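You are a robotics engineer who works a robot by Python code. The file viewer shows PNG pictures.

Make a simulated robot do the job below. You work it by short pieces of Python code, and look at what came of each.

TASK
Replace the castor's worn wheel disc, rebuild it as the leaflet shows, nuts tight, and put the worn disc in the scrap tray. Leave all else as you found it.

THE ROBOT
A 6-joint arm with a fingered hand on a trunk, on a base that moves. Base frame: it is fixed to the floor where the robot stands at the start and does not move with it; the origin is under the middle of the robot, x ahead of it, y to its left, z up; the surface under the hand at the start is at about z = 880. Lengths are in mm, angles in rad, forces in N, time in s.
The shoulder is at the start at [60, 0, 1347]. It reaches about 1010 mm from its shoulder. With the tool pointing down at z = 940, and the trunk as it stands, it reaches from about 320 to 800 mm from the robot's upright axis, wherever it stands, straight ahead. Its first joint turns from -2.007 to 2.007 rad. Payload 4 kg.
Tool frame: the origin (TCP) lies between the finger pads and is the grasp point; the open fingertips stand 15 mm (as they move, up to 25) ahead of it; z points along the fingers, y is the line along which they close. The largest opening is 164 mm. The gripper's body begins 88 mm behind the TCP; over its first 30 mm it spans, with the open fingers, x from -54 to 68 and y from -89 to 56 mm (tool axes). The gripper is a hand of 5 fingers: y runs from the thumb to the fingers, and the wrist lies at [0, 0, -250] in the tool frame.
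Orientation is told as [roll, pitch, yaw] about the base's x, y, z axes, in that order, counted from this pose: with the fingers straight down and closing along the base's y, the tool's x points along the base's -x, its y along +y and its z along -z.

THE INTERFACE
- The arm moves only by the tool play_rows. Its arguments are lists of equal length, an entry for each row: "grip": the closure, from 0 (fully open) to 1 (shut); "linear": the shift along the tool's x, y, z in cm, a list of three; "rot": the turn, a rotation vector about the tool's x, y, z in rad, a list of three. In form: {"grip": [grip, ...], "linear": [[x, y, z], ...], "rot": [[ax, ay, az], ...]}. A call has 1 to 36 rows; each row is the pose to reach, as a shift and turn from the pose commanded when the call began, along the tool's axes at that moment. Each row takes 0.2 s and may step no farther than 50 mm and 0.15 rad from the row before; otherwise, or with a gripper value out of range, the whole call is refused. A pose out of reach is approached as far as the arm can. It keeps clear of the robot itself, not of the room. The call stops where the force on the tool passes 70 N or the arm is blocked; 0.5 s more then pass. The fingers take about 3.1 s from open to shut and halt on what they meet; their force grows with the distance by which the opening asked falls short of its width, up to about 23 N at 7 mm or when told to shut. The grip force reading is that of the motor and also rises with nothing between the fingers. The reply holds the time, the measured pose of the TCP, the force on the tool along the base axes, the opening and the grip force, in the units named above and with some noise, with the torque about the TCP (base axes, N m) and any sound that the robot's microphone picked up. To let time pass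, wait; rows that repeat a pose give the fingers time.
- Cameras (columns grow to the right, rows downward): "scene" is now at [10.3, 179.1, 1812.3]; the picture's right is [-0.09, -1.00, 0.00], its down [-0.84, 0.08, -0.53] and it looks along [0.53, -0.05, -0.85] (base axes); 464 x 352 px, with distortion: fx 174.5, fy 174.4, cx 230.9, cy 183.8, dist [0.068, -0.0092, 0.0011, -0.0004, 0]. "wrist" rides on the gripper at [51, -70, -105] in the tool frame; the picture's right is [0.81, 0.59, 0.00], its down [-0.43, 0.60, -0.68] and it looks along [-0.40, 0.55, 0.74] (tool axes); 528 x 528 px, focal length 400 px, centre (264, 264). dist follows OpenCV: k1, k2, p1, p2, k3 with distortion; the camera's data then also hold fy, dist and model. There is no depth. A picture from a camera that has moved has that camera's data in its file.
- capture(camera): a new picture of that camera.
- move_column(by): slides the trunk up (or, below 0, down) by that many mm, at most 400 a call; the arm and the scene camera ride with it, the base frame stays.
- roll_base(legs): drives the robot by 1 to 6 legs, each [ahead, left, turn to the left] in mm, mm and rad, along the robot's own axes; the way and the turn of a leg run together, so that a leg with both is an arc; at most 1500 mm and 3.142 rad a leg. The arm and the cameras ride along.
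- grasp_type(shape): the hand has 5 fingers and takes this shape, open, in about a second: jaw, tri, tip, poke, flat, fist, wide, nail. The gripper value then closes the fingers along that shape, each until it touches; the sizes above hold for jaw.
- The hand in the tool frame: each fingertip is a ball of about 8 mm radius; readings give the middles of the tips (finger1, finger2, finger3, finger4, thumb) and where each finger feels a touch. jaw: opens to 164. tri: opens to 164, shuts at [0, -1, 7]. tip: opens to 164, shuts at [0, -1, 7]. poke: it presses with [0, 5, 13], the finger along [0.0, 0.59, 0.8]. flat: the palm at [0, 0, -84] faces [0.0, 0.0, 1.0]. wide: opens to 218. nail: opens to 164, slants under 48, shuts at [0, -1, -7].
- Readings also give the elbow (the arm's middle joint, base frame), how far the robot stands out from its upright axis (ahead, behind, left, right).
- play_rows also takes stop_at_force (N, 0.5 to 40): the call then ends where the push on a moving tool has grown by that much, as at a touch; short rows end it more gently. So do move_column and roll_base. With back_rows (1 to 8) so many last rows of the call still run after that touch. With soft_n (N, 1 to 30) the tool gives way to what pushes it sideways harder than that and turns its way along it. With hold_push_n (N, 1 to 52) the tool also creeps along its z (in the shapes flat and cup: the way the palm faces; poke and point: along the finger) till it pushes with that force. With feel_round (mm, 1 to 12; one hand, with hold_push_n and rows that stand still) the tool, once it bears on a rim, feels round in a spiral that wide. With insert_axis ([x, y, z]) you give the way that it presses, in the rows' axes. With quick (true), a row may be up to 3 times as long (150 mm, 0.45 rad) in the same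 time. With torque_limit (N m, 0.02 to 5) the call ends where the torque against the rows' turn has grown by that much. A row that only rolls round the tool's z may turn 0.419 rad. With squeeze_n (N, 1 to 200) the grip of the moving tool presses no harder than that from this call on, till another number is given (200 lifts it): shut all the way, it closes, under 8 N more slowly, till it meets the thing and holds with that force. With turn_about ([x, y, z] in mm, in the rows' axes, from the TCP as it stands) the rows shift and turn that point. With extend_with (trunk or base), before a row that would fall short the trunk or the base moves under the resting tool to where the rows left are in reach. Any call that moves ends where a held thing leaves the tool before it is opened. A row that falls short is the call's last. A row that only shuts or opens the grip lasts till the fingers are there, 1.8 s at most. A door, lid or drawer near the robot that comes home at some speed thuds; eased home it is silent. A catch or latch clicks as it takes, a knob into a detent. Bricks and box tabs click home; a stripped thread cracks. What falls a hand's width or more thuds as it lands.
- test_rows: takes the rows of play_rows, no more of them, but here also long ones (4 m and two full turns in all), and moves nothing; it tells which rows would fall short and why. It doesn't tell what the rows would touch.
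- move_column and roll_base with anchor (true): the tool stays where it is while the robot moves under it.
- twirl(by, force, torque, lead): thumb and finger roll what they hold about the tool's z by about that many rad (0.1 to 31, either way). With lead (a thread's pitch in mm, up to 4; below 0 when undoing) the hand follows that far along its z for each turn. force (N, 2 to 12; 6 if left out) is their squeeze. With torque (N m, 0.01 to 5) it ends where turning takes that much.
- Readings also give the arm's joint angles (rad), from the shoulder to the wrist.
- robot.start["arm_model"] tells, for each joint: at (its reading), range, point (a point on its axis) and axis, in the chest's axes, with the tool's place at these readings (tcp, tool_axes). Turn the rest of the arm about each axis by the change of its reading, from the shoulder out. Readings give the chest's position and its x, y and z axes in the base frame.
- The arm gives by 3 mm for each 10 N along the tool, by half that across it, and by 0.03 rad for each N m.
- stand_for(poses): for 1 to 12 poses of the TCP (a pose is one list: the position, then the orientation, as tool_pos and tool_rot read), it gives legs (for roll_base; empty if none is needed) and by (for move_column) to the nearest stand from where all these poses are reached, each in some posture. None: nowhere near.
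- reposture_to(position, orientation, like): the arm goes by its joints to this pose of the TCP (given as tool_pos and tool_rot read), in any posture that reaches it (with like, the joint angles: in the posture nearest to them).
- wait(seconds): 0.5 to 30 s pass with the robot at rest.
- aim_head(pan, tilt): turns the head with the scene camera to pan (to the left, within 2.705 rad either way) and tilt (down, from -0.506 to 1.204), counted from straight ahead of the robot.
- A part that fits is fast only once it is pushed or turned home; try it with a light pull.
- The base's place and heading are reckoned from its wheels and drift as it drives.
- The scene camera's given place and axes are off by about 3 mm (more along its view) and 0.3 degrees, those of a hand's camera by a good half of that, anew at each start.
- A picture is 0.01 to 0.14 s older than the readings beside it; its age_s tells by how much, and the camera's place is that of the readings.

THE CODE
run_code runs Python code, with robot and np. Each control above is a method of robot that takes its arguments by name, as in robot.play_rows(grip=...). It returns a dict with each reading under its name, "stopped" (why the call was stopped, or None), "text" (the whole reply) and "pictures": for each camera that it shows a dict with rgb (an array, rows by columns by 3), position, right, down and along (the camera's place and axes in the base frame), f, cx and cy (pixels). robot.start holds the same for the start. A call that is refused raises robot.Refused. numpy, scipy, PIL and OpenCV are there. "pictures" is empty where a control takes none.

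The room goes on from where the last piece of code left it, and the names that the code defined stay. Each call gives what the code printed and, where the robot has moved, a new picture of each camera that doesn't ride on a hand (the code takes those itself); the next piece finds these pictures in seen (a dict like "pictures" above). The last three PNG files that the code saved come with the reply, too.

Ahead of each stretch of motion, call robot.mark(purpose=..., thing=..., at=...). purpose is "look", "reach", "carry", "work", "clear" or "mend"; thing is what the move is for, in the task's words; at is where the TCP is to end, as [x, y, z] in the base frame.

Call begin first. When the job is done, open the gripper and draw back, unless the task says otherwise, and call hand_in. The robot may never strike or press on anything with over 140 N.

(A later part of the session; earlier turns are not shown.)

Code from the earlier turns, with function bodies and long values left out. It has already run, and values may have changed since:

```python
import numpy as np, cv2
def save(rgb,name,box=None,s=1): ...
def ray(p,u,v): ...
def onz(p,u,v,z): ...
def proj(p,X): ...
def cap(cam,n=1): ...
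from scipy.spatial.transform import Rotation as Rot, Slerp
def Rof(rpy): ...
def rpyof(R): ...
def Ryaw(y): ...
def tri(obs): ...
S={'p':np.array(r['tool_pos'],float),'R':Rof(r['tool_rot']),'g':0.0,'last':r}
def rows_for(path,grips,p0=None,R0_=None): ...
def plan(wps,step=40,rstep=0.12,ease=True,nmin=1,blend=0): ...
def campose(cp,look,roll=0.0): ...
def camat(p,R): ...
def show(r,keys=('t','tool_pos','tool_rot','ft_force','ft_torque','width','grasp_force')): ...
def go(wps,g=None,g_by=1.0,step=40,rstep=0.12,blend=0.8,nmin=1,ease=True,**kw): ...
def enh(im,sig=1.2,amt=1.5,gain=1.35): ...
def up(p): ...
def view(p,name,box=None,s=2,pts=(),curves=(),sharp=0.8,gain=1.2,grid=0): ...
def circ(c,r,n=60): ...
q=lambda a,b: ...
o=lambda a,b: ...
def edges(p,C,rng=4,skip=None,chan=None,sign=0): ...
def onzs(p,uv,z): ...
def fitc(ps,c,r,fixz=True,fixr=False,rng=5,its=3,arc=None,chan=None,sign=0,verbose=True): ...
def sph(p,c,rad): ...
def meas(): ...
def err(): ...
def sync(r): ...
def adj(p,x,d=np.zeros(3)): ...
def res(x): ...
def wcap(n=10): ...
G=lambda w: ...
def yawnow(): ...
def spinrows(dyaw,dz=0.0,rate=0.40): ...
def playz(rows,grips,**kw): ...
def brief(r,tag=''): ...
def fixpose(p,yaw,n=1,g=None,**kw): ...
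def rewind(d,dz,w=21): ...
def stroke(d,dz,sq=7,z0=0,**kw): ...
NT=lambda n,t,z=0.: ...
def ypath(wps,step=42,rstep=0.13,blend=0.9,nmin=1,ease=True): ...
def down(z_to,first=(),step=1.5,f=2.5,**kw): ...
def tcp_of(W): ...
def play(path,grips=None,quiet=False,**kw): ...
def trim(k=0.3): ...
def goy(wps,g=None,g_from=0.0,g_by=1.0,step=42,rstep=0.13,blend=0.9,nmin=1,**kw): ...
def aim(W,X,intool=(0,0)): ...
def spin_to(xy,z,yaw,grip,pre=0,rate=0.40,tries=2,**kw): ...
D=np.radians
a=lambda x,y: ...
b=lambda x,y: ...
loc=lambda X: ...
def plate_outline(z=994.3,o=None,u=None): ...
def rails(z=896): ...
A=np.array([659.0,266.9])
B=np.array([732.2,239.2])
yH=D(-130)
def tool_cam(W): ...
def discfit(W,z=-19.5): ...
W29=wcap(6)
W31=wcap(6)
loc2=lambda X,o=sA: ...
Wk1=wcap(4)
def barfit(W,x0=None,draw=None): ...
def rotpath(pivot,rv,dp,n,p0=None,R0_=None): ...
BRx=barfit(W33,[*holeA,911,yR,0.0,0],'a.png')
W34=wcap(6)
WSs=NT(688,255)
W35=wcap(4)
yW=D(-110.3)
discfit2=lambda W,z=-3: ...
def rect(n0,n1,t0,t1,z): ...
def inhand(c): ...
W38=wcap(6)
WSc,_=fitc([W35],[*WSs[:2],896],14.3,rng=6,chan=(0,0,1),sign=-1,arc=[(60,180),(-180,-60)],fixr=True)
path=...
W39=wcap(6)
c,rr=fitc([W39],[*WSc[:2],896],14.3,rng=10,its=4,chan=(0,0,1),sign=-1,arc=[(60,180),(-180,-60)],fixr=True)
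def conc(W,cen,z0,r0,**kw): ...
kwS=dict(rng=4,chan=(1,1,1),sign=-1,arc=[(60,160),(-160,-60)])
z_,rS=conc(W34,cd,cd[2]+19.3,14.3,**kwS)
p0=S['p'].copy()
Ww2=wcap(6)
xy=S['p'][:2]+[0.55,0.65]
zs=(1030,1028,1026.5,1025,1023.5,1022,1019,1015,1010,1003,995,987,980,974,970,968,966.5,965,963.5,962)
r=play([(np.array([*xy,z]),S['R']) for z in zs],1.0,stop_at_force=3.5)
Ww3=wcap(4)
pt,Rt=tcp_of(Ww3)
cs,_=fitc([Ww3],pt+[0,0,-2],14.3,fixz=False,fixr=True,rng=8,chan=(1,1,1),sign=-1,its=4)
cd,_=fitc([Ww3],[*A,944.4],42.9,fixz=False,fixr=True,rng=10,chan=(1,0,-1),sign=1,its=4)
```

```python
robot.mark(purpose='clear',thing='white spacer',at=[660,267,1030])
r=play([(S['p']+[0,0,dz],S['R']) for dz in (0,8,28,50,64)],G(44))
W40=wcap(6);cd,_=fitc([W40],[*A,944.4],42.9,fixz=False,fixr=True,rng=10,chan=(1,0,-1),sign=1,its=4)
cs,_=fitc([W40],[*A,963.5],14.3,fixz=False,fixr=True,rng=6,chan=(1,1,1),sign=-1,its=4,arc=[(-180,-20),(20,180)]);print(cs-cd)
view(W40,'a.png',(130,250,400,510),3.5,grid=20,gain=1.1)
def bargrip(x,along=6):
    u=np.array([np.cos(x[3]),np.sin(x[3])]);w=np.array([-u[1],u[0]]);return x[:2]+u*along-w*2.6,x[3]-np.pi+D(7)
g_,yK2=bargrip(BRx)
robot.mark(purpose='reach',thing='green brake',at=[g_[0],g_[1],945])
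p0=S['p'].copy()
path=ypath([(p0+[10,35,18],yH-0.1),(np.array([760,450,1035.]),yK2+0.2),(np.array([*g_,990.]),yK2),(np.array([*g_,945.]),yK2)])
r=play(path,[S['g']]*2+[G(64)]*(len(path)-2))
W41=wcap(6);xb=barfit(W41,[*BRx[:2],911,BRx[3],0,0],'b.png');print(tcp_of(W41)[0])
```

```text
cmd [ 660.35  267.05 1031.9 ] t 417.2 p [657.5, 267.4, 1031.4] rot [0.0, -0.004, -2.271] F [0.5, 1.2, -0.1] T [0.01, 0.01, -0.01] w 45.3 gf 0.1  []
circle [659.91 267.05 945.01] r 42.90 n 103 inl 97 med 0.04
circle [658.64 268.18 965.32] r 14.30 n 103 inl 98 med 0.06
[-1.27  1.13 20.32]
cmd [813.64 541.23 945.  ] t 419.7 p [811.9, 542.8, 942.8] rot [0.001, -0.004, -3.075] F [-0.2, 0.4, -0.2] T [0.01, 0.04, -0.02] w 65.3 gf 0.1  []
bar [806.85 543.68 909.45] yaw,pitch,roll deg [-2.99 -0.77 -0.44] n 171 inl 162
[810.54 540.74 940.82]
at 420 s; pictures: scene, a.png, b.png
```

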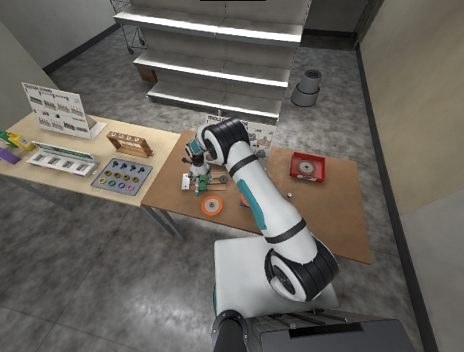

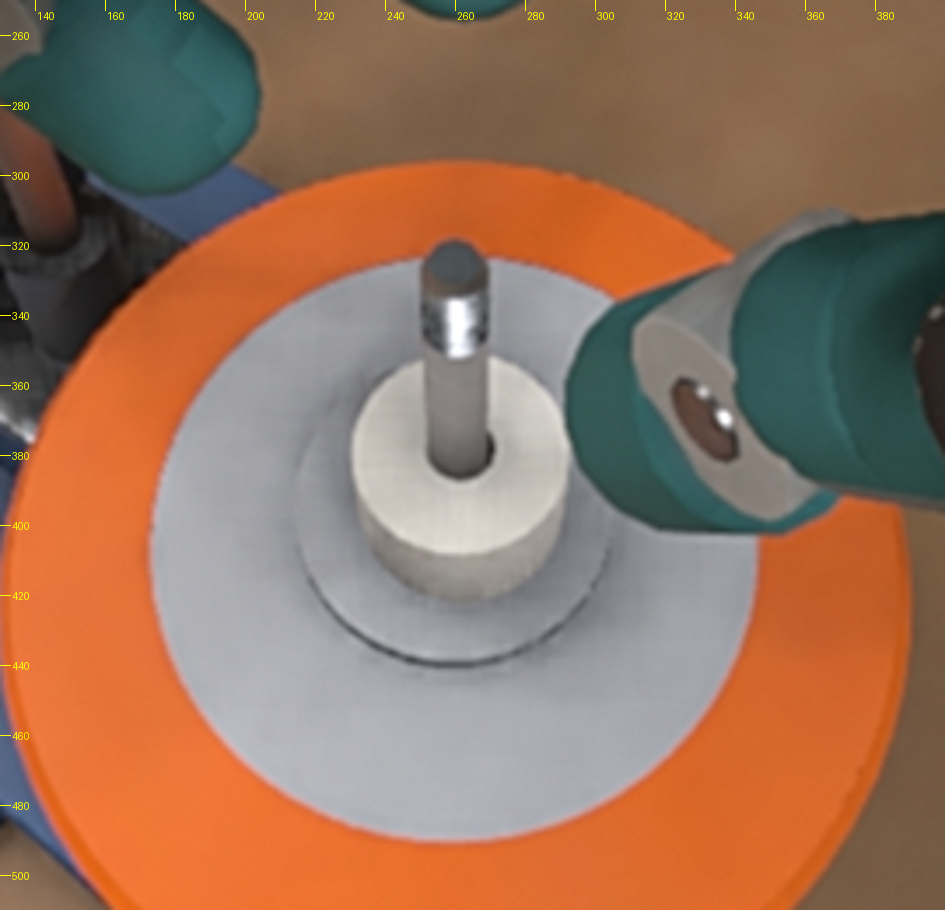

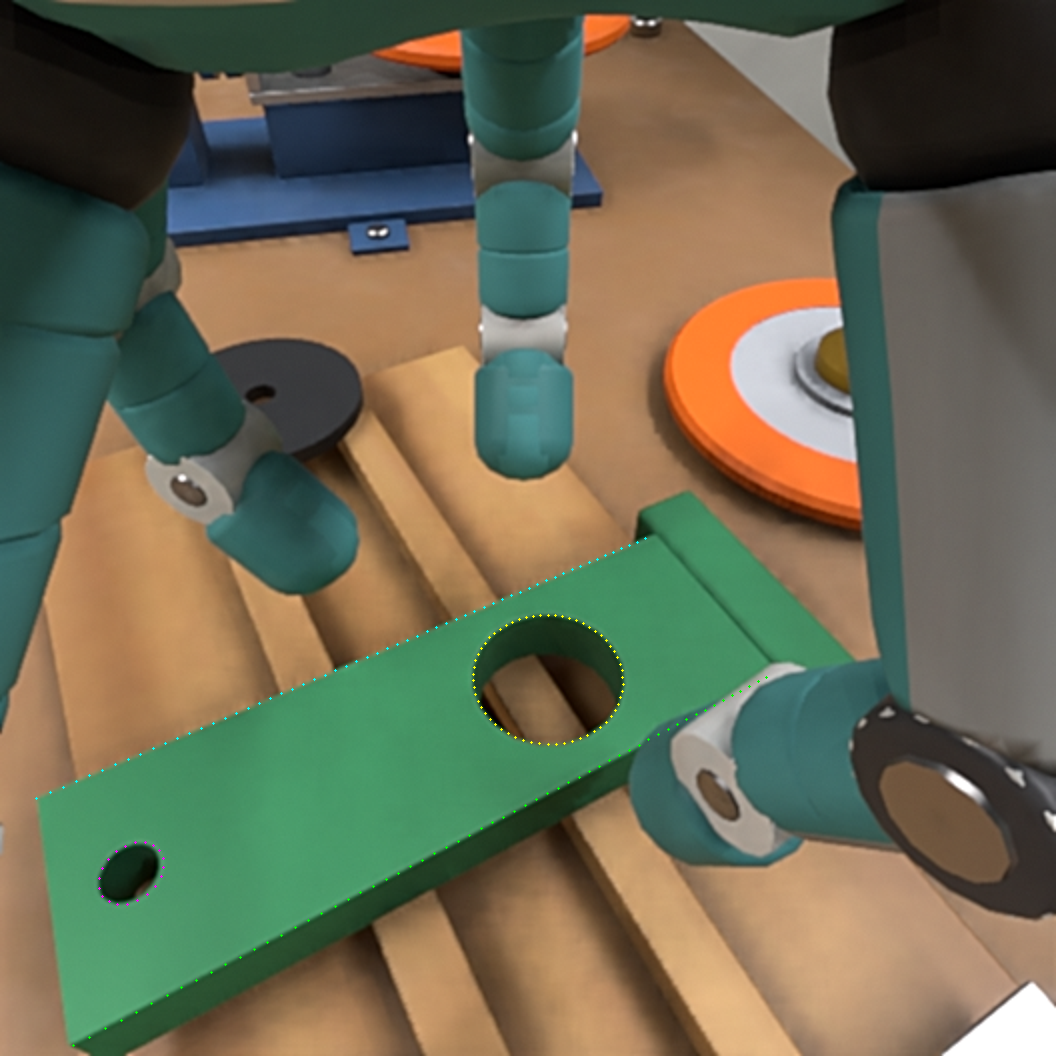

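```python
g_,yK2=bargrip(xb);xy=aim(W41,g_);print(xy)
r=play([(np.array([*xy,z]),Ryaw(yK2)) for z in (937,927,920,917,915.2)],G(64),stop_at_force=2.5)
r=playz([(0,0)]*3,[1.0]*3,squeeze_n=20);brief(r)
robot.mark(purpose='carry',thing='green brake',at=[665,262,1032])
r=play([(S['p']+[0,0,dz],S['R']) for dz in (3,10,22,40)],1.0)
W42=wcap(6);pt,Rt=tcp_of(W42);xb=barfit(W42,[*(xb[:2]+pt[:2]-g_),pt[2]-1.5,xb[3],0,0],'a.png')
relb=Rt.T@(xb[:3]-pt);Rb=Rt.T@Rot.from_euler('ZYX',xb[3:]).as_matrix();print(relb)
A=np.array([659.3,266.6]);yAB=D(-20.3);B=A+79*np.array([np.cos(yAB),np.sin(yAB)]);print(B)
dy=yAB-xb[3];Rk=Rot.from_rotvec([0,0,dy]).as_matrix()@S['R']
xy=A-(Rk@relb)[:2]+[1.2,0];p0=S['p'].copy()
r=go([(p0+[-10,-20,55],S['R']),(np.array([735,400,1050.]),Rot.from_rotvec([0,0,dy*.6]).as_matrix()@S['R']),(np.array([*xy,1050.]),Rk),(np.array([*xy,1031.]),Rk)],step=34,blend=1.0)
W43=wcap(6);pt,Rt=tcp_of(W43);xb=barfit(W43,[*(pt+Rt@relb),yAB,0,0],'b.png');print(pt,Rt.T@(xb[:3]-pt))
cd,_=fitc([W43],[*A,944.4],42.9,fixz=False,fixr=True,rng=10,chan=(1,0,-1),sign=1,its=4)
view(W43,'c.png',(0,330,400,528),3.5,grid=20,gain=1.8,pts=[[*A,1006.5],[*B,1006.5],[*B,949]],curves=[circ(cd,42.9),circ([*B,949],9)])
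```

```text
[815.8  541.26]
cmd [815.8  541.26 915.2 ] t 421.6 p [813.4, 542.2, 912.5] rot [0.001, -0.004, -3.075] F [-0.6, 1.7, 0.3] T [-0.01, 0.0, 0.0] w 65.3 gf 0.1  []
 t 424.0 p [813.3, 542.3, 913.9] rot [0.001, -0.004, -3.075] F [-0.2, -0.3, 0.1] T [-0.01, 0.0, 0.01] w 43.3 gf 20.1  ['touch: [-, [13.8, 16.5, 5.1], [-13.0, 15.8, 6.6], -, [-0.5, -26.3, 5.8]]']
cmd [815.8  541.26 955.2 ] t 425.3 p [813.8, 542.0, 954.5] rot [0.001, -0.004, -3.075] F [-0.8, -0.5, -1.6] T [0.04, 0.0, 0.0] w 43.3 gf 19.8  ['touch: [-, [14.6, 16.2, 4.9], [-12.6, 15.3, 5.8], -, [0.8, -25.8, 5.5]]']
bar [806.8  546.83 953.82] yaw,pitch,roll deg [ 0.85  0.47 -0.58] n 169 inl 159
[-6.2  -6.79 -0.42]
[733.39 239.19]
cmd [ 664.43  258.29 1031.  ] t 428.4 p [662.9, 259.3, 1031.0] rot [0.003, -0.006, 2.839] F [0.5, 0.7, -0.4] T [-0.01, -0.01, 0.0] w 43.3 gf 19.9  ['touch: [-, [16.4, 16.3, 5.1], [-13.8, 14.4, 5.5], -, [-0.9, -27.9, 5.5]]']
bar [ 658.62  267.48 1031.49] yaw,pitch,roll deg [-20.26   1.06  -0.99] n 165 inl 154
[ 661.95  258.5  1030.86] [-5.86 -7.59 -0.6 ]
circle [660.12 267.11 947.27] r 42.90 n 61 inl 53 med 0.10
at 428 s; pictures: scene, a.png, b.png, c.png
```

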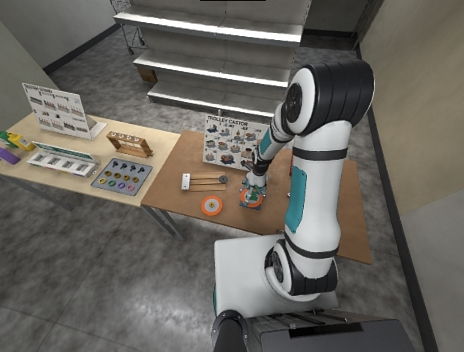

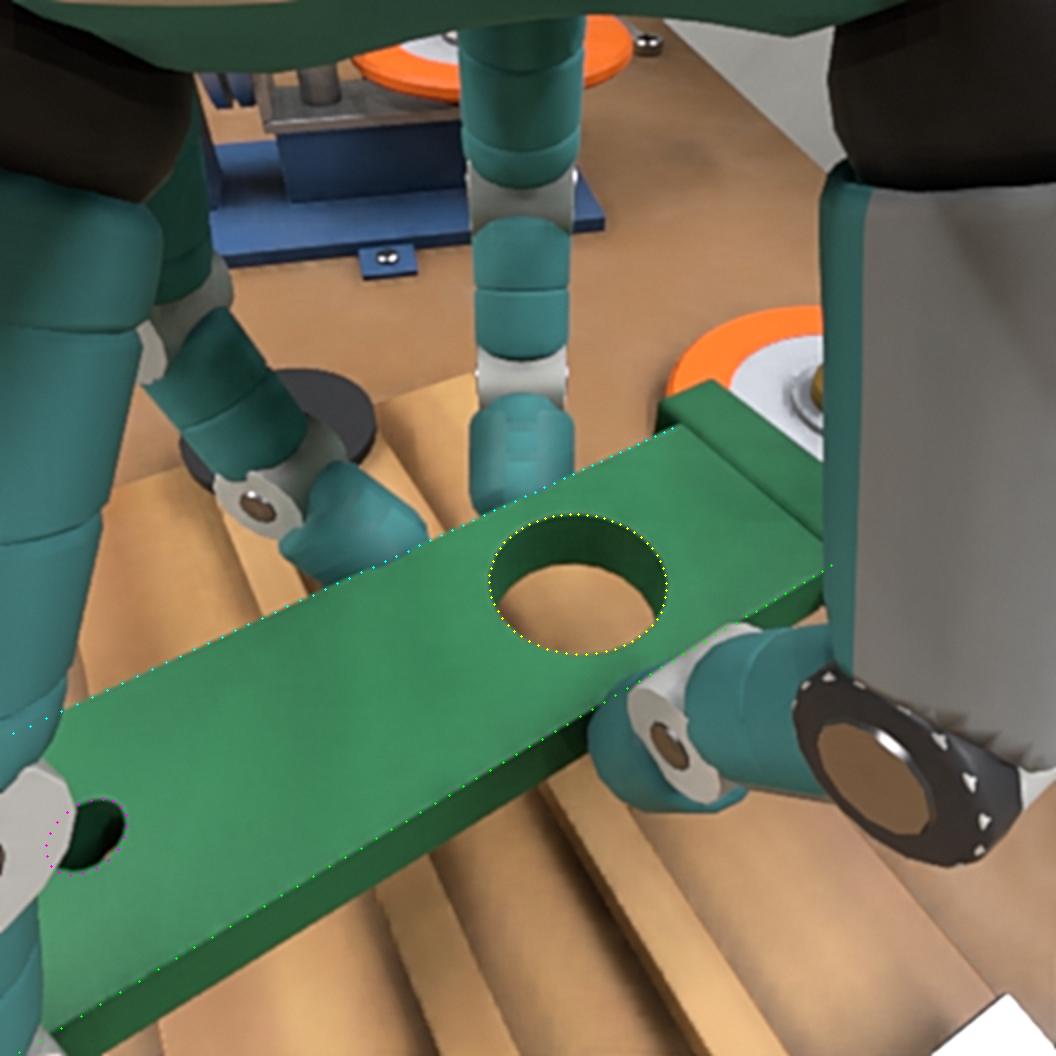

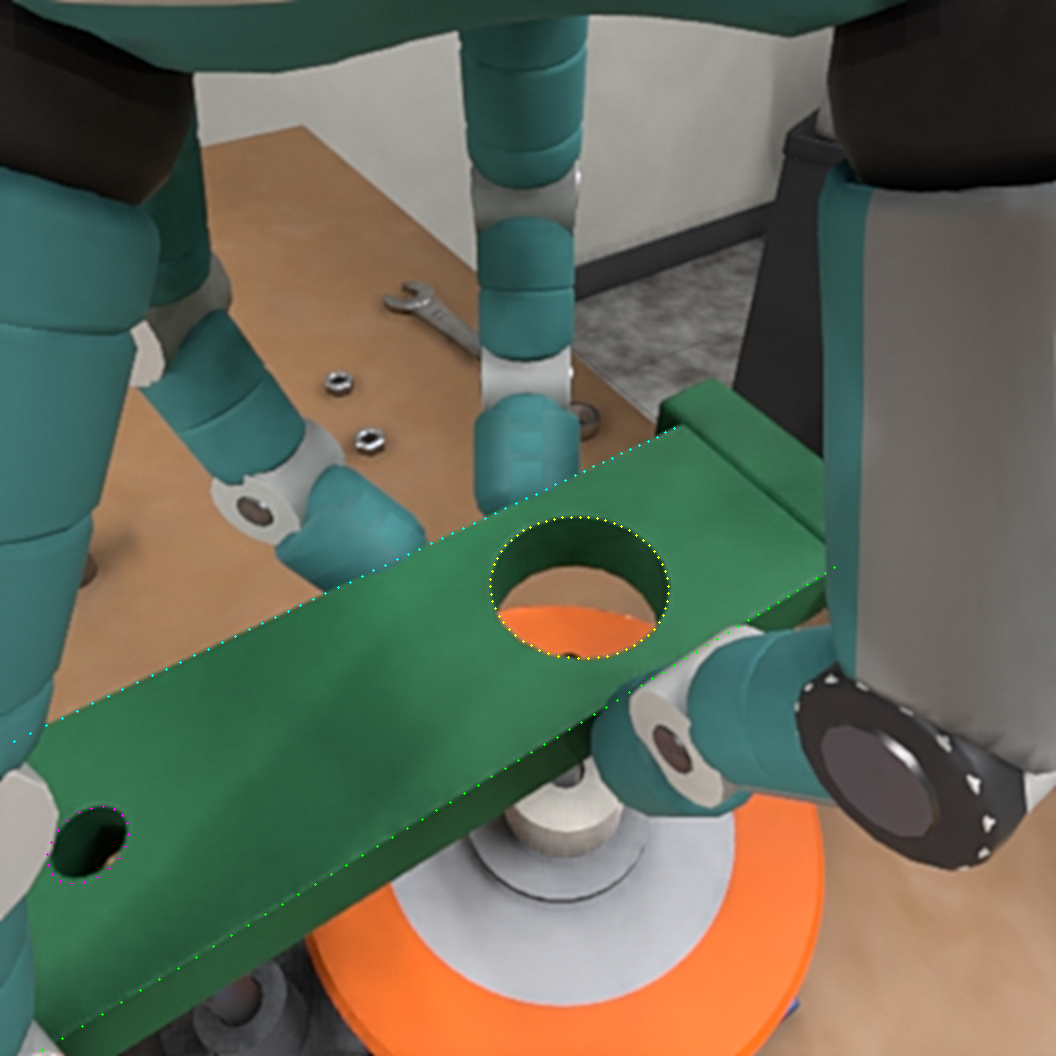

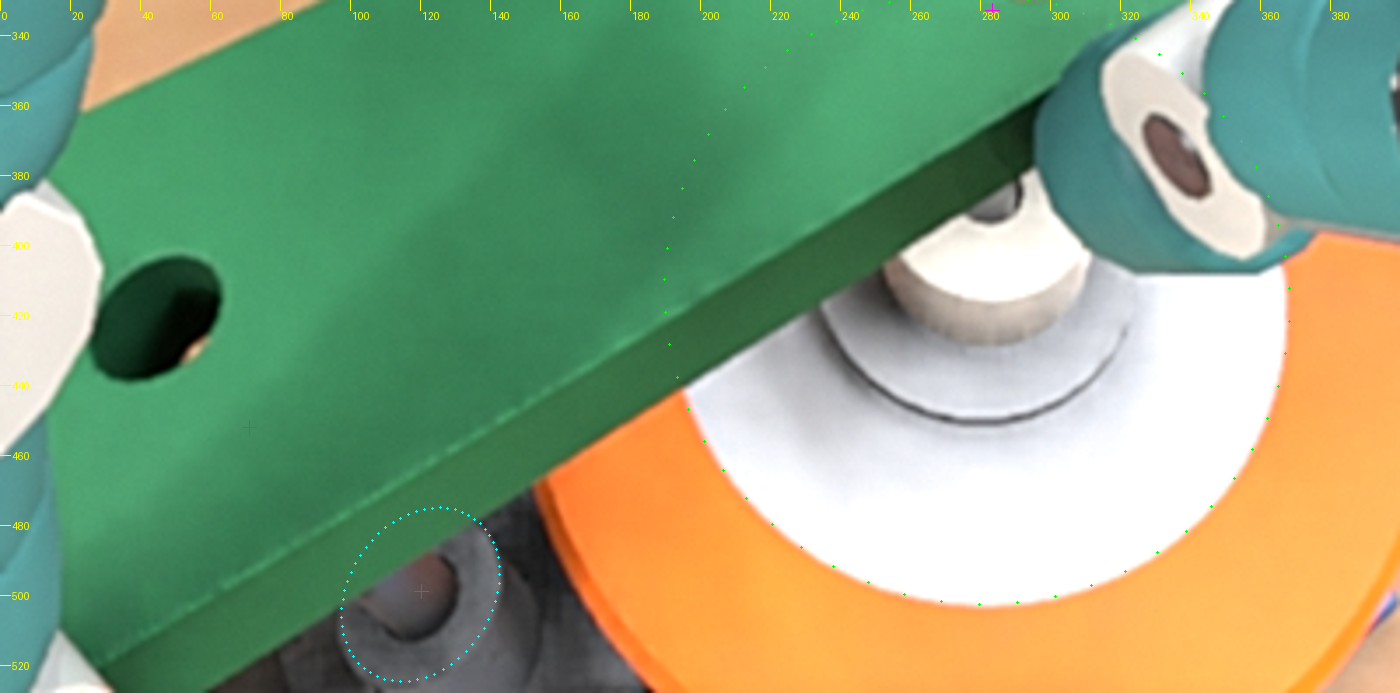

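```python
o31=np.array([658.74,267.71]);o29=np.array([658.35,265.52])
u_=np.array([np.cos(D(-20.1)),np.sin(D(-20.1))]);w_=np.array([-u_[1],u_[0]])
L=lambda X,o:np.round([(X[:2]-o)@u_,(X[:2]-o)@w_,X[2]],1)
for z in (992,994):
    print(z,'W31',[L(onz(W31,a/2.5,b/2.5,z),o31) for a,b in((250,1010),(280,996),(410,1262),(380,1283))])
    print(z,'W29',[L(onz(W29,a/2.5,b/2.5,z),o29) for a,b in((458,920),(478,902),(705,1057),(684,1087))])
f=np.array(S['last']['fingertips']);print(f)
Rbar=Rot.from_euler('ZYX',xb[3:]).as_matrix()
# hole A with the bar's top 2 mm under the TCP
hA=onz(W43,*proj(W43,xb[:3])[0],pt[2]-1.8);hB=onz(W43,44.8,420.8,pt[2]-1.8-79*np.sin(xb[4]));print(hA,hB,np.linalg.norm(hB-hA))
print('finger1 in bar frame',Rbar.T@(pt+Rt@f[0]-hA),'hole A in tool',Rt.T@(hA-pt))
```

```text
992 W31 [array([104.7, -20.6, 992. ]), array([100.3, -20. , 992. ]), array([100.4,  22.8, 992. ]), array([104.5,  22.7, 992. ])]
992 W29 [array([105.8, -20.2, 992. ]), array([101.6, -19.9, 992. ]), array([100.5,  22.8, 992. ]), array([105.6,  22.8, 992. ])]
994 W31 [array([104.5, -19.4, 994. ]), array([100.2, -18.8, 994. ]), array([100.3,  23.4, 994. ]), array([104.3,  23.3, 994. ])]
994 W29 [array([106.4, -19.2, 994. ]), array([102.3, -18.9, 994. ]), array([101.2,  23.2, 994. ]), array([106.2,  23.2, 994. ])]
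[[ 88.5 -28.8   4.8]
 [ 15.   21.4   4.7]
 [-14.3  18.7   5.9]
 [-99.5 -33.4  -0.4]
 [ -0.2 -32.3   6.4]]
[ 656.92  266.49 1029.06] [ 732.44  238.34 1027.6 ] 80.60387081275486
finger1 in bar frame [94.39 27.6  -1.44] hole A in tool [-7.16 -6.13  1.84]
at 428 s; pictures: none, as the robot has not moved
```

```python
c1,_=fitc([W43],[*A,966],14.3,fixz=False,fixr=True,rng=6,chan=(1,1,1),sign=-1,its=4,arc=[(-80,80)])
for dz in (0,1.5,3):
    ca,_=fitc([W43],[*A,944.4+dz],42.9,rng=4,chan=(1,0,-1),sign=1,verbose=False,fixr=True)
    cb=onz(W43,117.2,499.6,948.5+dz)
    print(dz,ca,cb,np.linalg.norm(cb[:2]-ca[:2]),np.degrees(np.arctan2(*(cb-ca)[[1,0]])))
view(W43,'a.png',(85,465,165,528),14,grid=5,gain=3,curves=[circ(onz(W43,117.2,499.6,950),9),circ(onz(W43,117.2,499.6,950),4.4)])
hB=xb[:3]+Rbar@[79,0,0];print(xb[:3],hB)
view(W43,'b.png',(15,390,80,450),14,grid=5,gain=2,curves=[hB+circ([0,0,0],4.6)@Rbar.T])
```

```text
circle [657.8  266.96 961.09] r 14.30 n 40 inl 40 med 0.05
0 [659.58 267.   944.4 ] [734.31 238.14 948.5 ] 80.10940897315038 -21.11944399570875
1.5 [659.86 267.03 945.9 ] [734.28 238.72 950.  ] 79.62821437014551 -20.82557300407627
3 [660.13 267.11 947.4 ] [734.26 239.31 951.5 ] 79.16638062481566 -20.559275597870396
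[ 658.62  267.48 1031.49] [ 732.72  240.14 1030.03]
at 428 s; pictures: a.png, b.png
```

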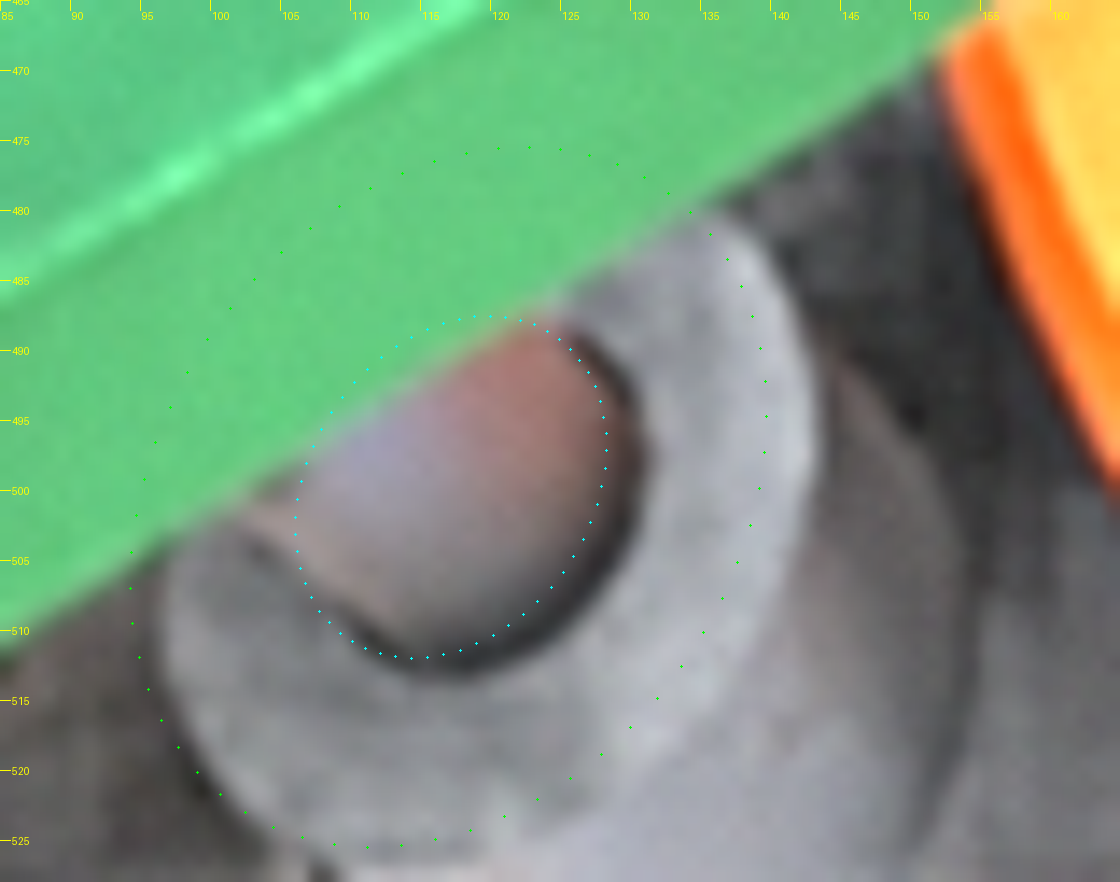

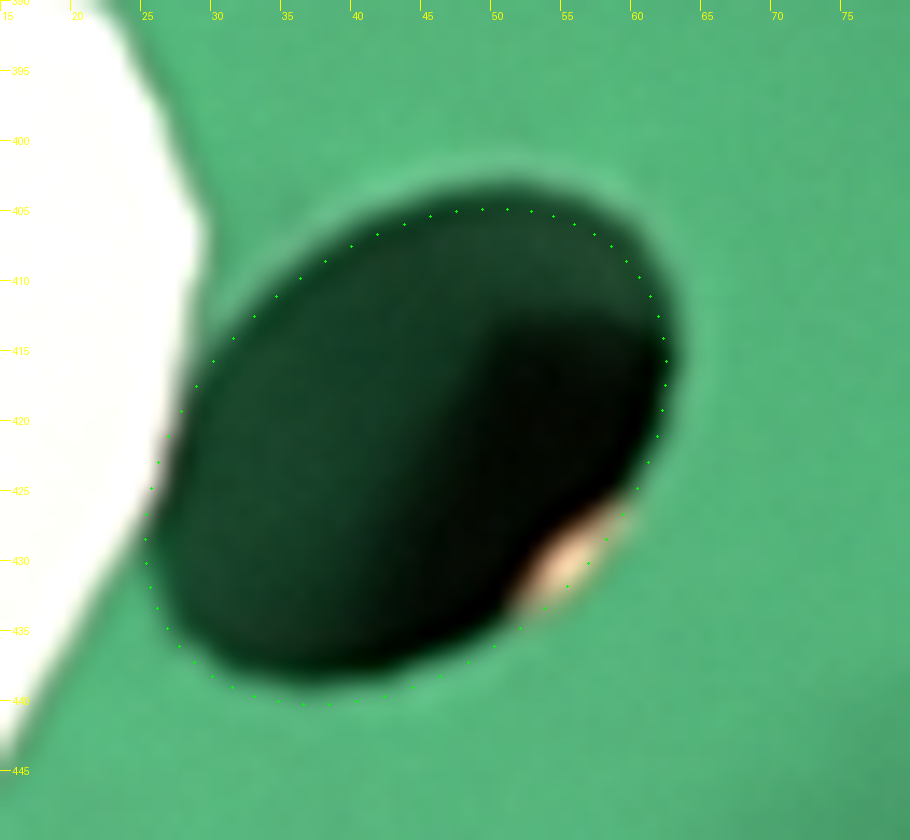

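```python
UA=np.array([*u_,0]);UT=np.array([*w_,0])
piv=S['p']+(hB-pt)+[0,0,-14]
p1=rotpath(piv,-D(1.4)*UT,[1.6,-0.65,-2],2)
q,Rq=p1[-1]
robot.mark(purpose='carry',thing='green brake',at=[q[0],q[1],966])
r=play(p1+[(q+[0,0,-dz],Rq) for dz in (1.5,3,4.2,5.4,6.6,8,10,12.5,15)],1.0,stop_at_force=2.0)
W44=wcap(4);pt,Rt=tcp_of(W44);xb=barfit(W44,[*(pt+Rt@relb),yAB,0,0],'b.png');print(pt,Rt.T@(xb[:3]-pt))
```

```text
cmd [ 665.71  257.75 1012.22] t 431.7 p [663.5, 259.3, 1011.9] rot [0.009, 0.02, 2.839] F [-0.1, 0.0, -1.4] T [0.0, 0.02, 0.01] w 42.7 gf 20.2  ['touch: [[85.1, -23.0, 4.2], [16.8, 16.2, 6.5], [-14.6, 14.6, 6.4], -, [0.6, -26.8, 6.0]]']
bar [ 659.28  266.92 1010.57] yaw,pitch,roll deg [-19.78   0.07  -0.93] n 167 inl 157
[ 662.54  257.97 1010.45] [-5.77 -7.57 -0.28]
at 432 s; pictures: scene, b.png
```

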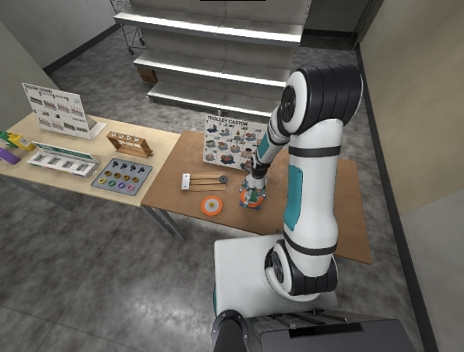

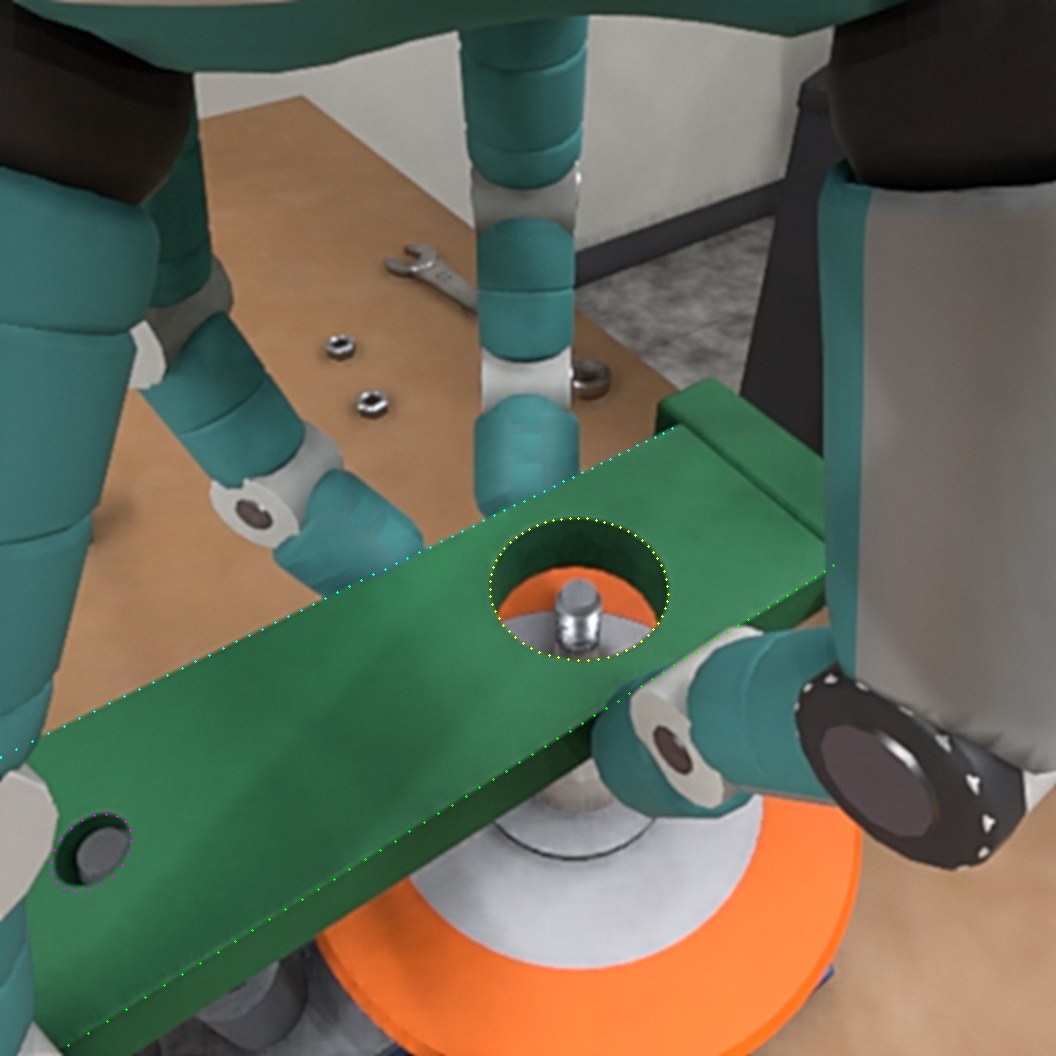

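```python
q=S['p'].copy();Rq=S['R']
r=play([(q+[0,0,-dz],Rq) for dz in (2,4,6,8,10,12.5,15,18,21,24,27,28.5)],1.0,stop_at_force=3.0)
W45=wcap(4);pt,Rt=tcp_of(W45);xb=barfit(W45,[*(pt+Rt@relb),yAB,0,0],'b.png');print(pt,Rt.T@(xb[:3]-pt),r['fingertips'])
cd,_=fitc([W45],[*A,944.4],42.9,fixz=False,fixr=True,rng=10,chan=(1,0,-1),sign=1,its=4,arc=[(-80,80)])
```

```text
cmd [665.71 257.75 983.72] t 434.4 p [663.1, 260.1, 984.2] rot [0.009, 0.022, 2.839] F [-1.4, -0.3, -0.4] T [-0.01, -0.07, 0.01] w 42.8 gf 20.1  ['touch: [[91.0, -22.7, 4.8], [17.2, 16.2, 6.7], [-14.0, 13.7, 5.2], -, [-0.1, -27.0, 5.8]]']
bar [660.45 265.65 983.38] yaw,pitch,roll deg [-19.23  -0.73  -0.63] n 157 inl 144
[663.8  256.83 983.29] [-5.81 -7.43 -0.27] [[88.7, -30.0, 3.8], [17.4, 21.1, 6.1], [-14.3, 18.7, 5.9], [-99.5, -33.4, -0.4], [-0.2, -32.3, 6.4]]
circle [660.08 265.47 946.8 ] r 42.90 n 34 inl 33 med 0.02
at 434 s; pictures: scene, b.png
```

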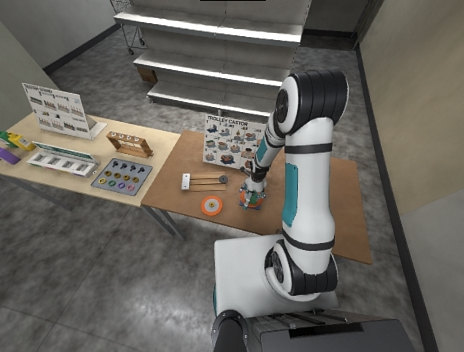

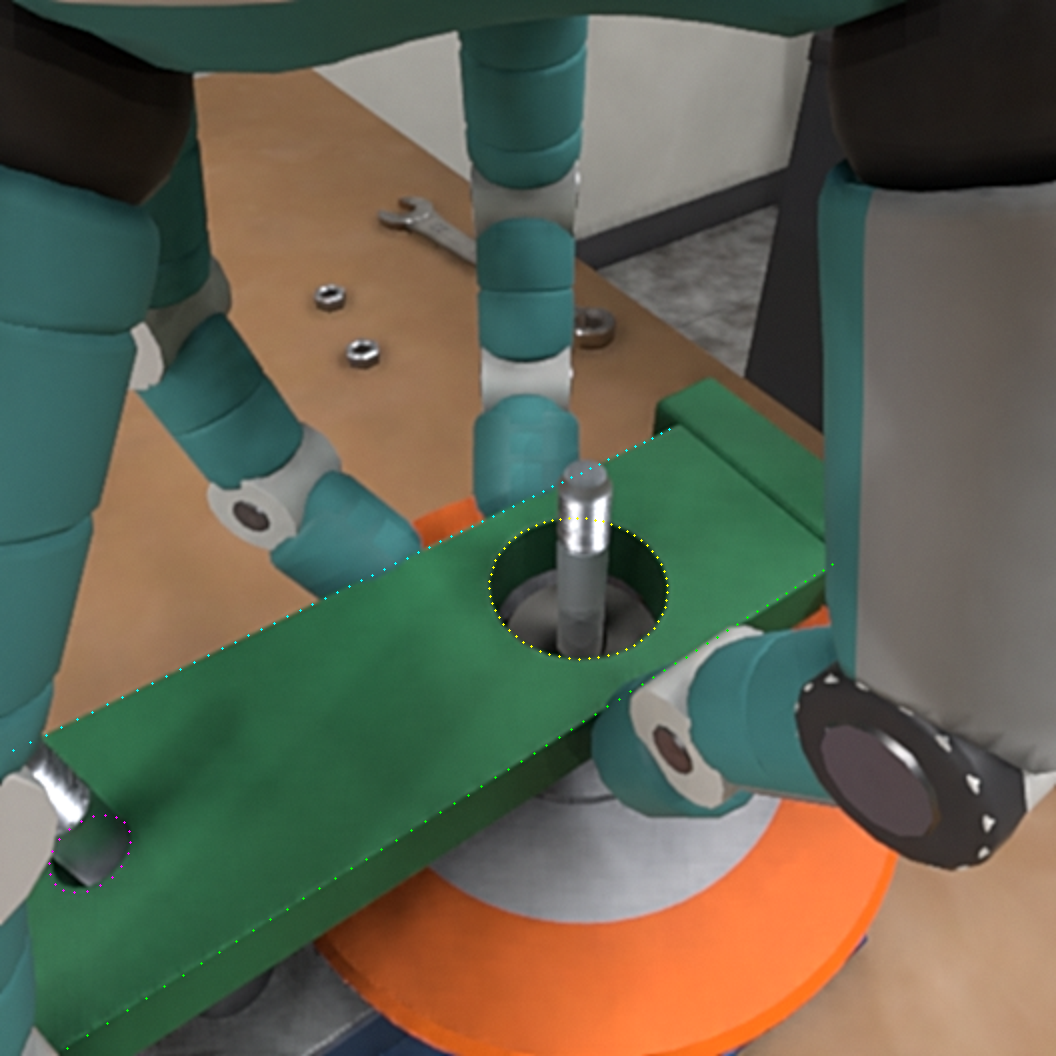

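```python
q=S['p']+[-0.9,0.25,0];Rq=S['R']
r=play([(q+[0,0,-dz],Rq) for dz in (0.5,1.7,2.9,4.1,5.3,6.5,8,10,12,14,16,17.5,19,20.5,22)],1.0,stop_at_force=3.5)
W46=wcap(4);pt,Rt=tcp_of(W46);xb=barfit(W46,[*(pt+Rt@relb),yAB,0,0]);print(pt,Rt.T@(xb[:3]-pt))
cd,_=fitc([W46],[*A,944.4],42.9,fixz=False,fixr=True,rng=10,chan=(1,0,-1),sign=1,its=4,arc=[(-80,80)])
view(W46,'b.png',None,2,gain=1.3)
```

```text
cmd [664.81 258.   980.8 ] t 436.0 p [663.1, 258.7, 980.8] rot [0.009, 0.02, 2.839] F [0.1, 0.6, -0.2] T [0.0, 0.02, -0.01] w 42.9 gf 20.0 stopped in row 5: the force on the tool changed by as much as was asked; the commanded pose now lies on the row's line, as far along as the tool got ['touch: [[90.7, -23.5, 5.6], [16.6, 15.8, 6.8], [-14.3, 13.9, 5.2], -, [-0.5, -26.7, 5.6]]']
bar [659.91 267.13 978.63] yaw,pitch,roll deg [-19.26   0.22  -1.03] n 153 inl 145
[663.21 258.4  978.58] [-5.73 -7.36 -0.2 ]
circle [660.38 266.83 945.84] r 42.90 n 33 inl 32 med 0.02
at 436 s; pictures: scene, b.png
```

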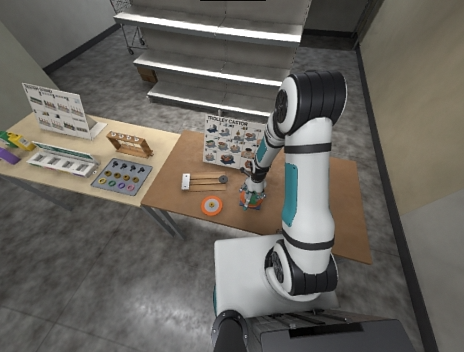

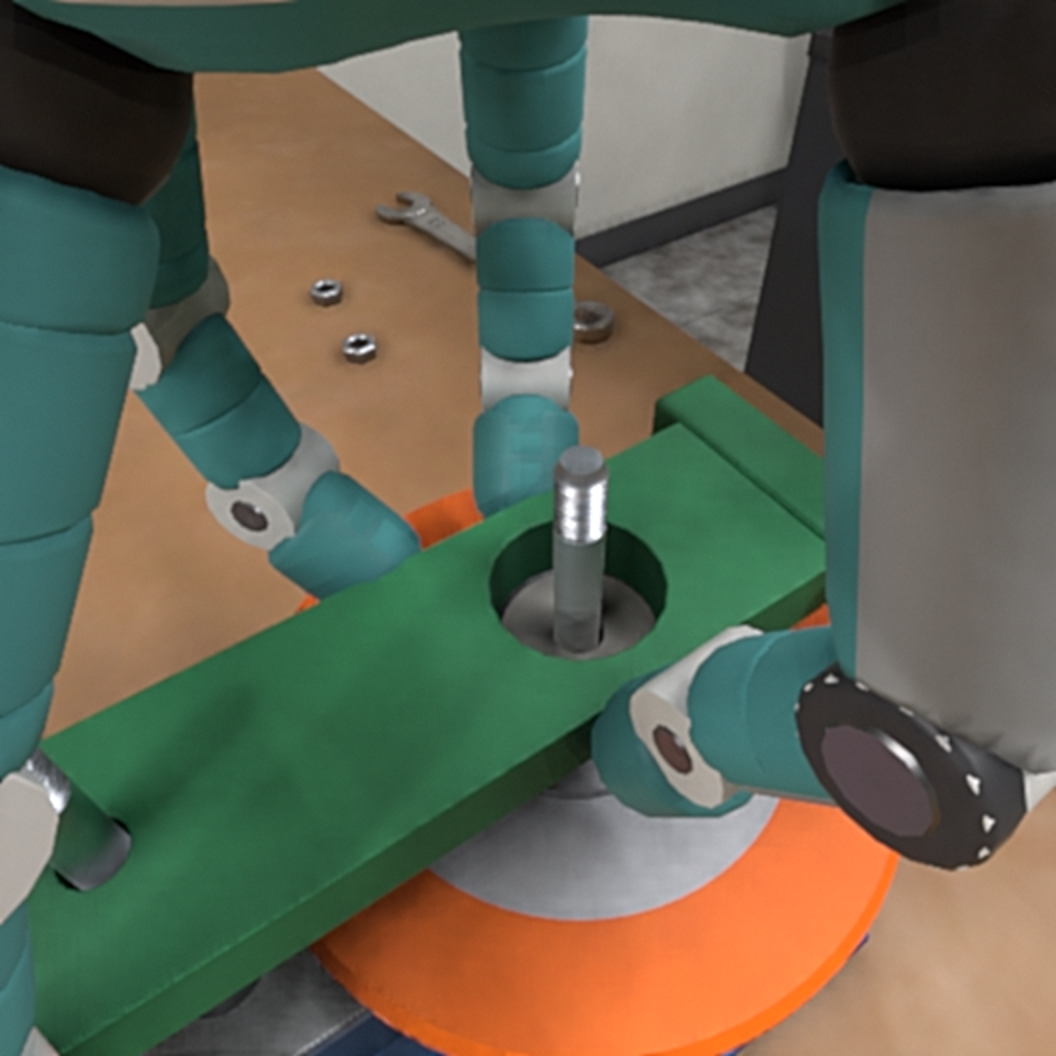

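```python
W46=wcap(12);Rbar=Rot.from_euler('ZYX',xb[3:]).as_matrix()
view(W46,'a.png',(238,250,342,340),11,gain=2.6,grid=10,sharp=1.0)
view(W45,'b.png',(238,250,342,340),11,gain=2.6,grid=10,sharp=1.0)
view(Wk1,'c.png',(225,250,329,340),11,gain=2.6,grid=10,sharp=1.0)
```

```text
at 436 s; pictures: a.png, b.png, c.png
```

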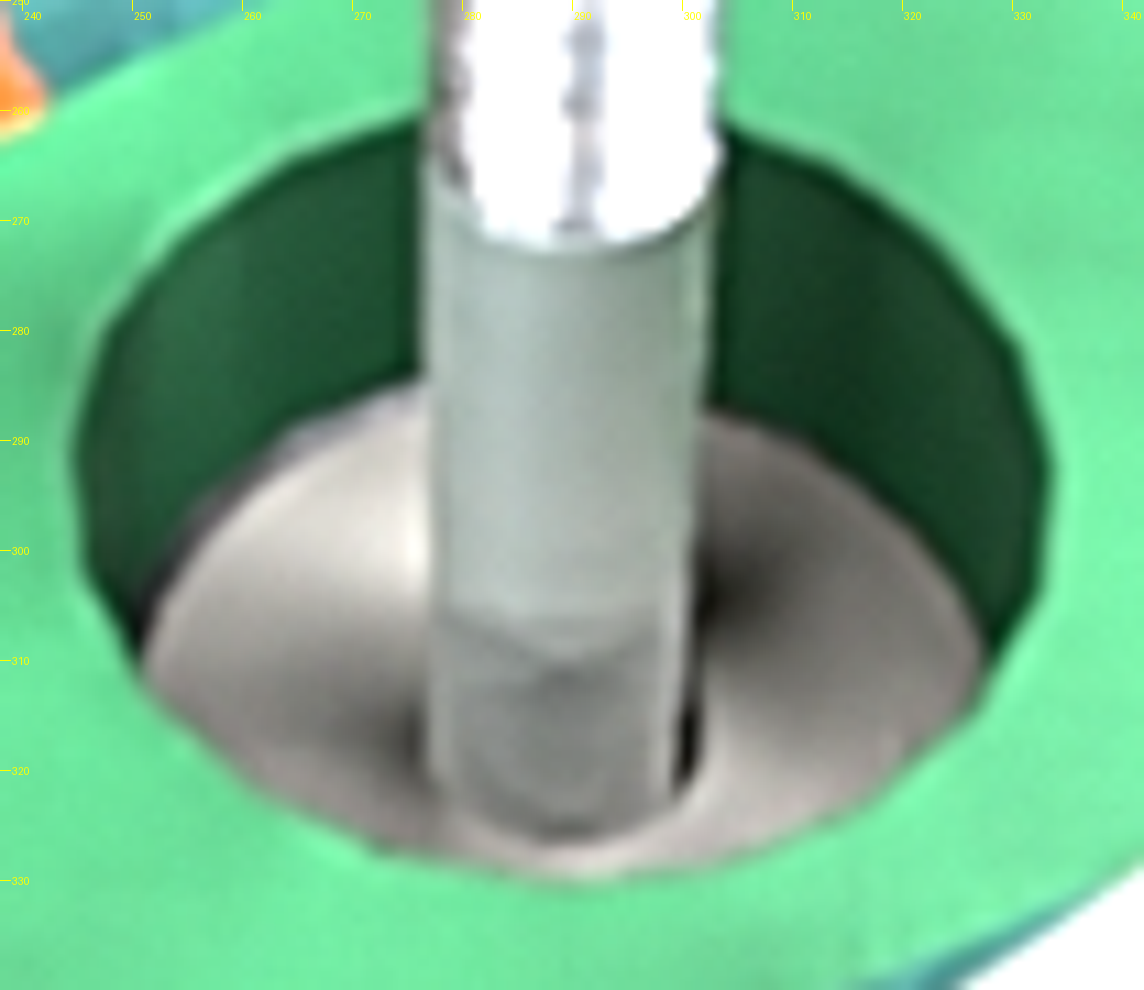

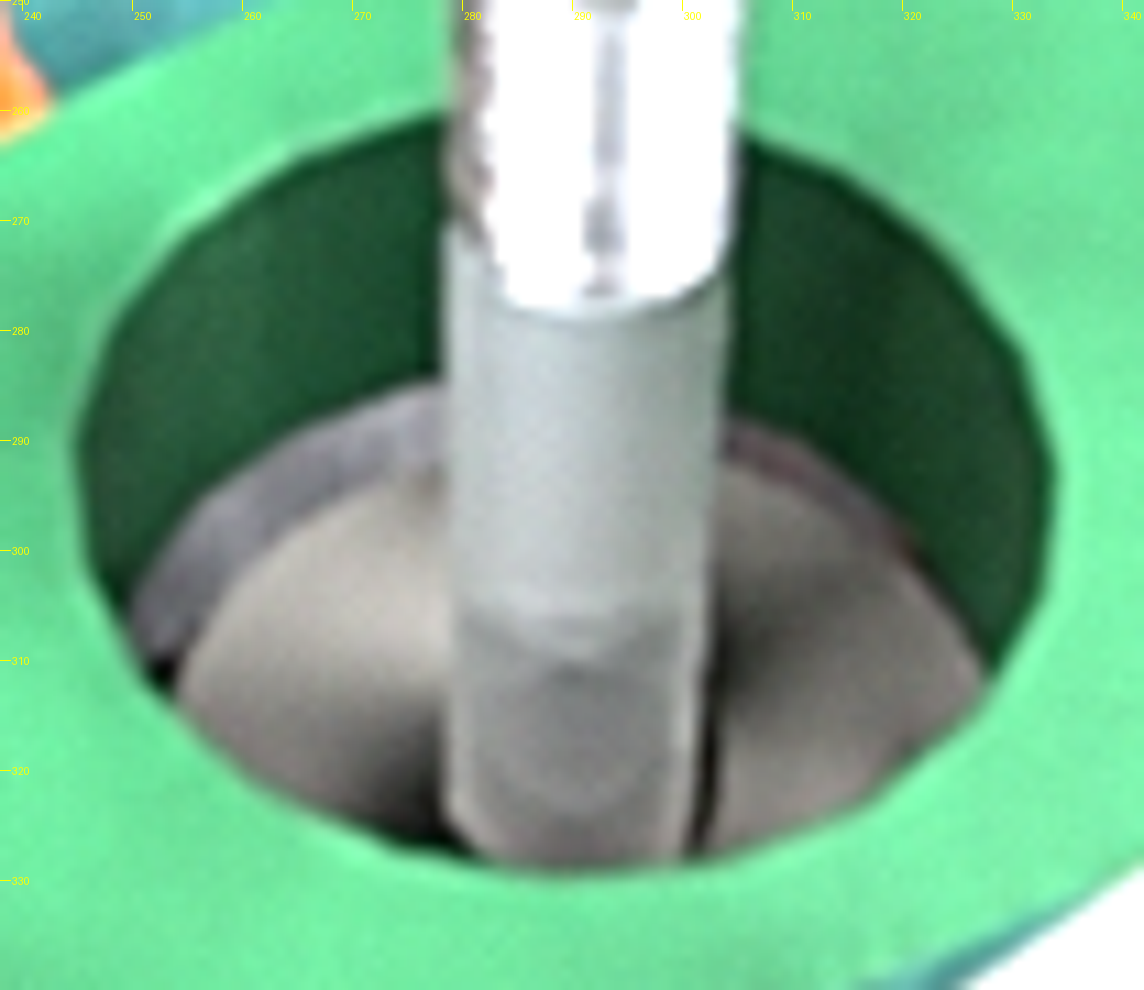

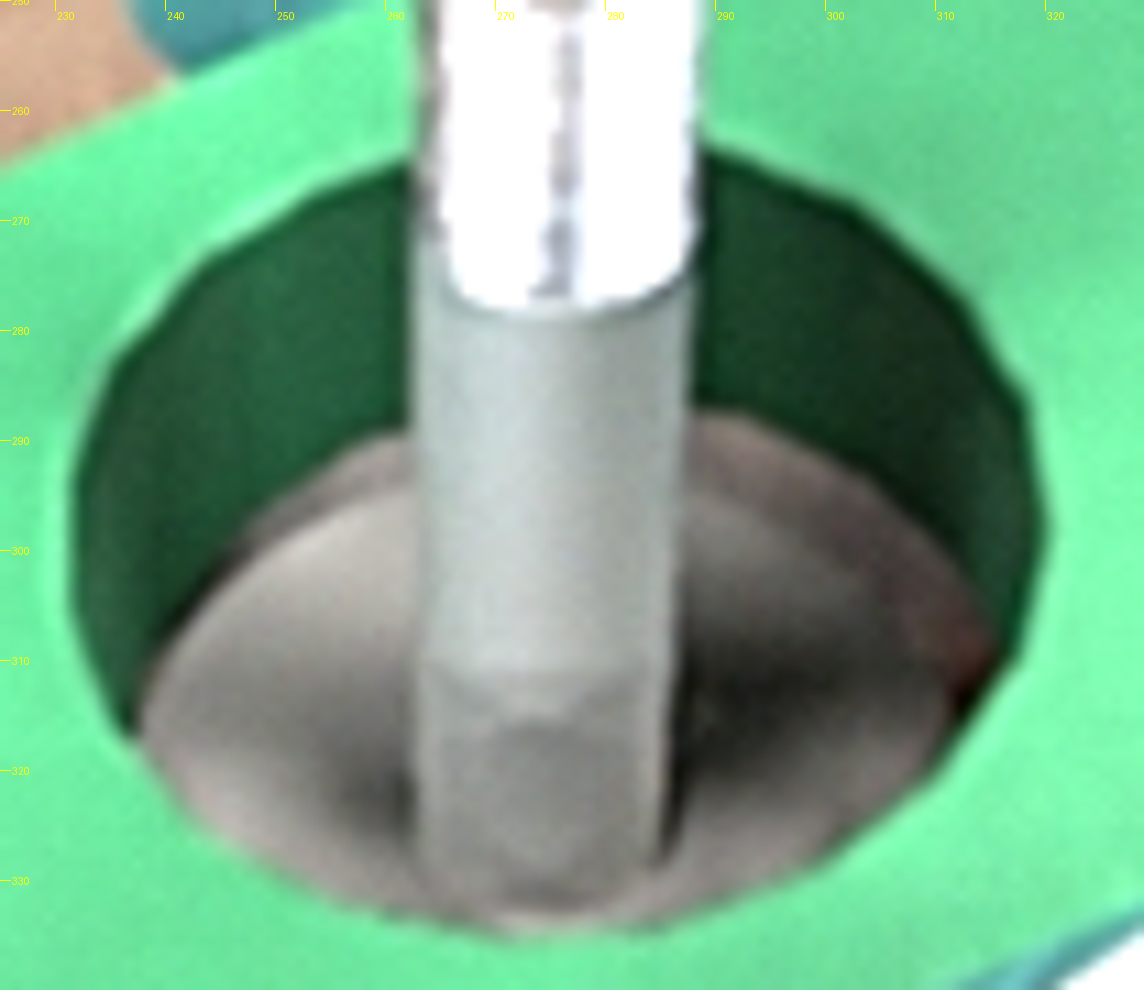

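```python
import inspect
W=wcap(12)
view(W,'w1.png',s=1.6,grid=50)
u,v=proj(W,[A[0],A[1],965])[0]
view(W,'w2.png',box=(u-70,v-80,u+70,v+60),s=6,grid=20)
print(A,B,u,v)
```

```text
[659.3 266.6] [733.39 239.19] 287.7088538124036 313.51125267272835
at 436 s; pictures: w1.png, w2.png
```

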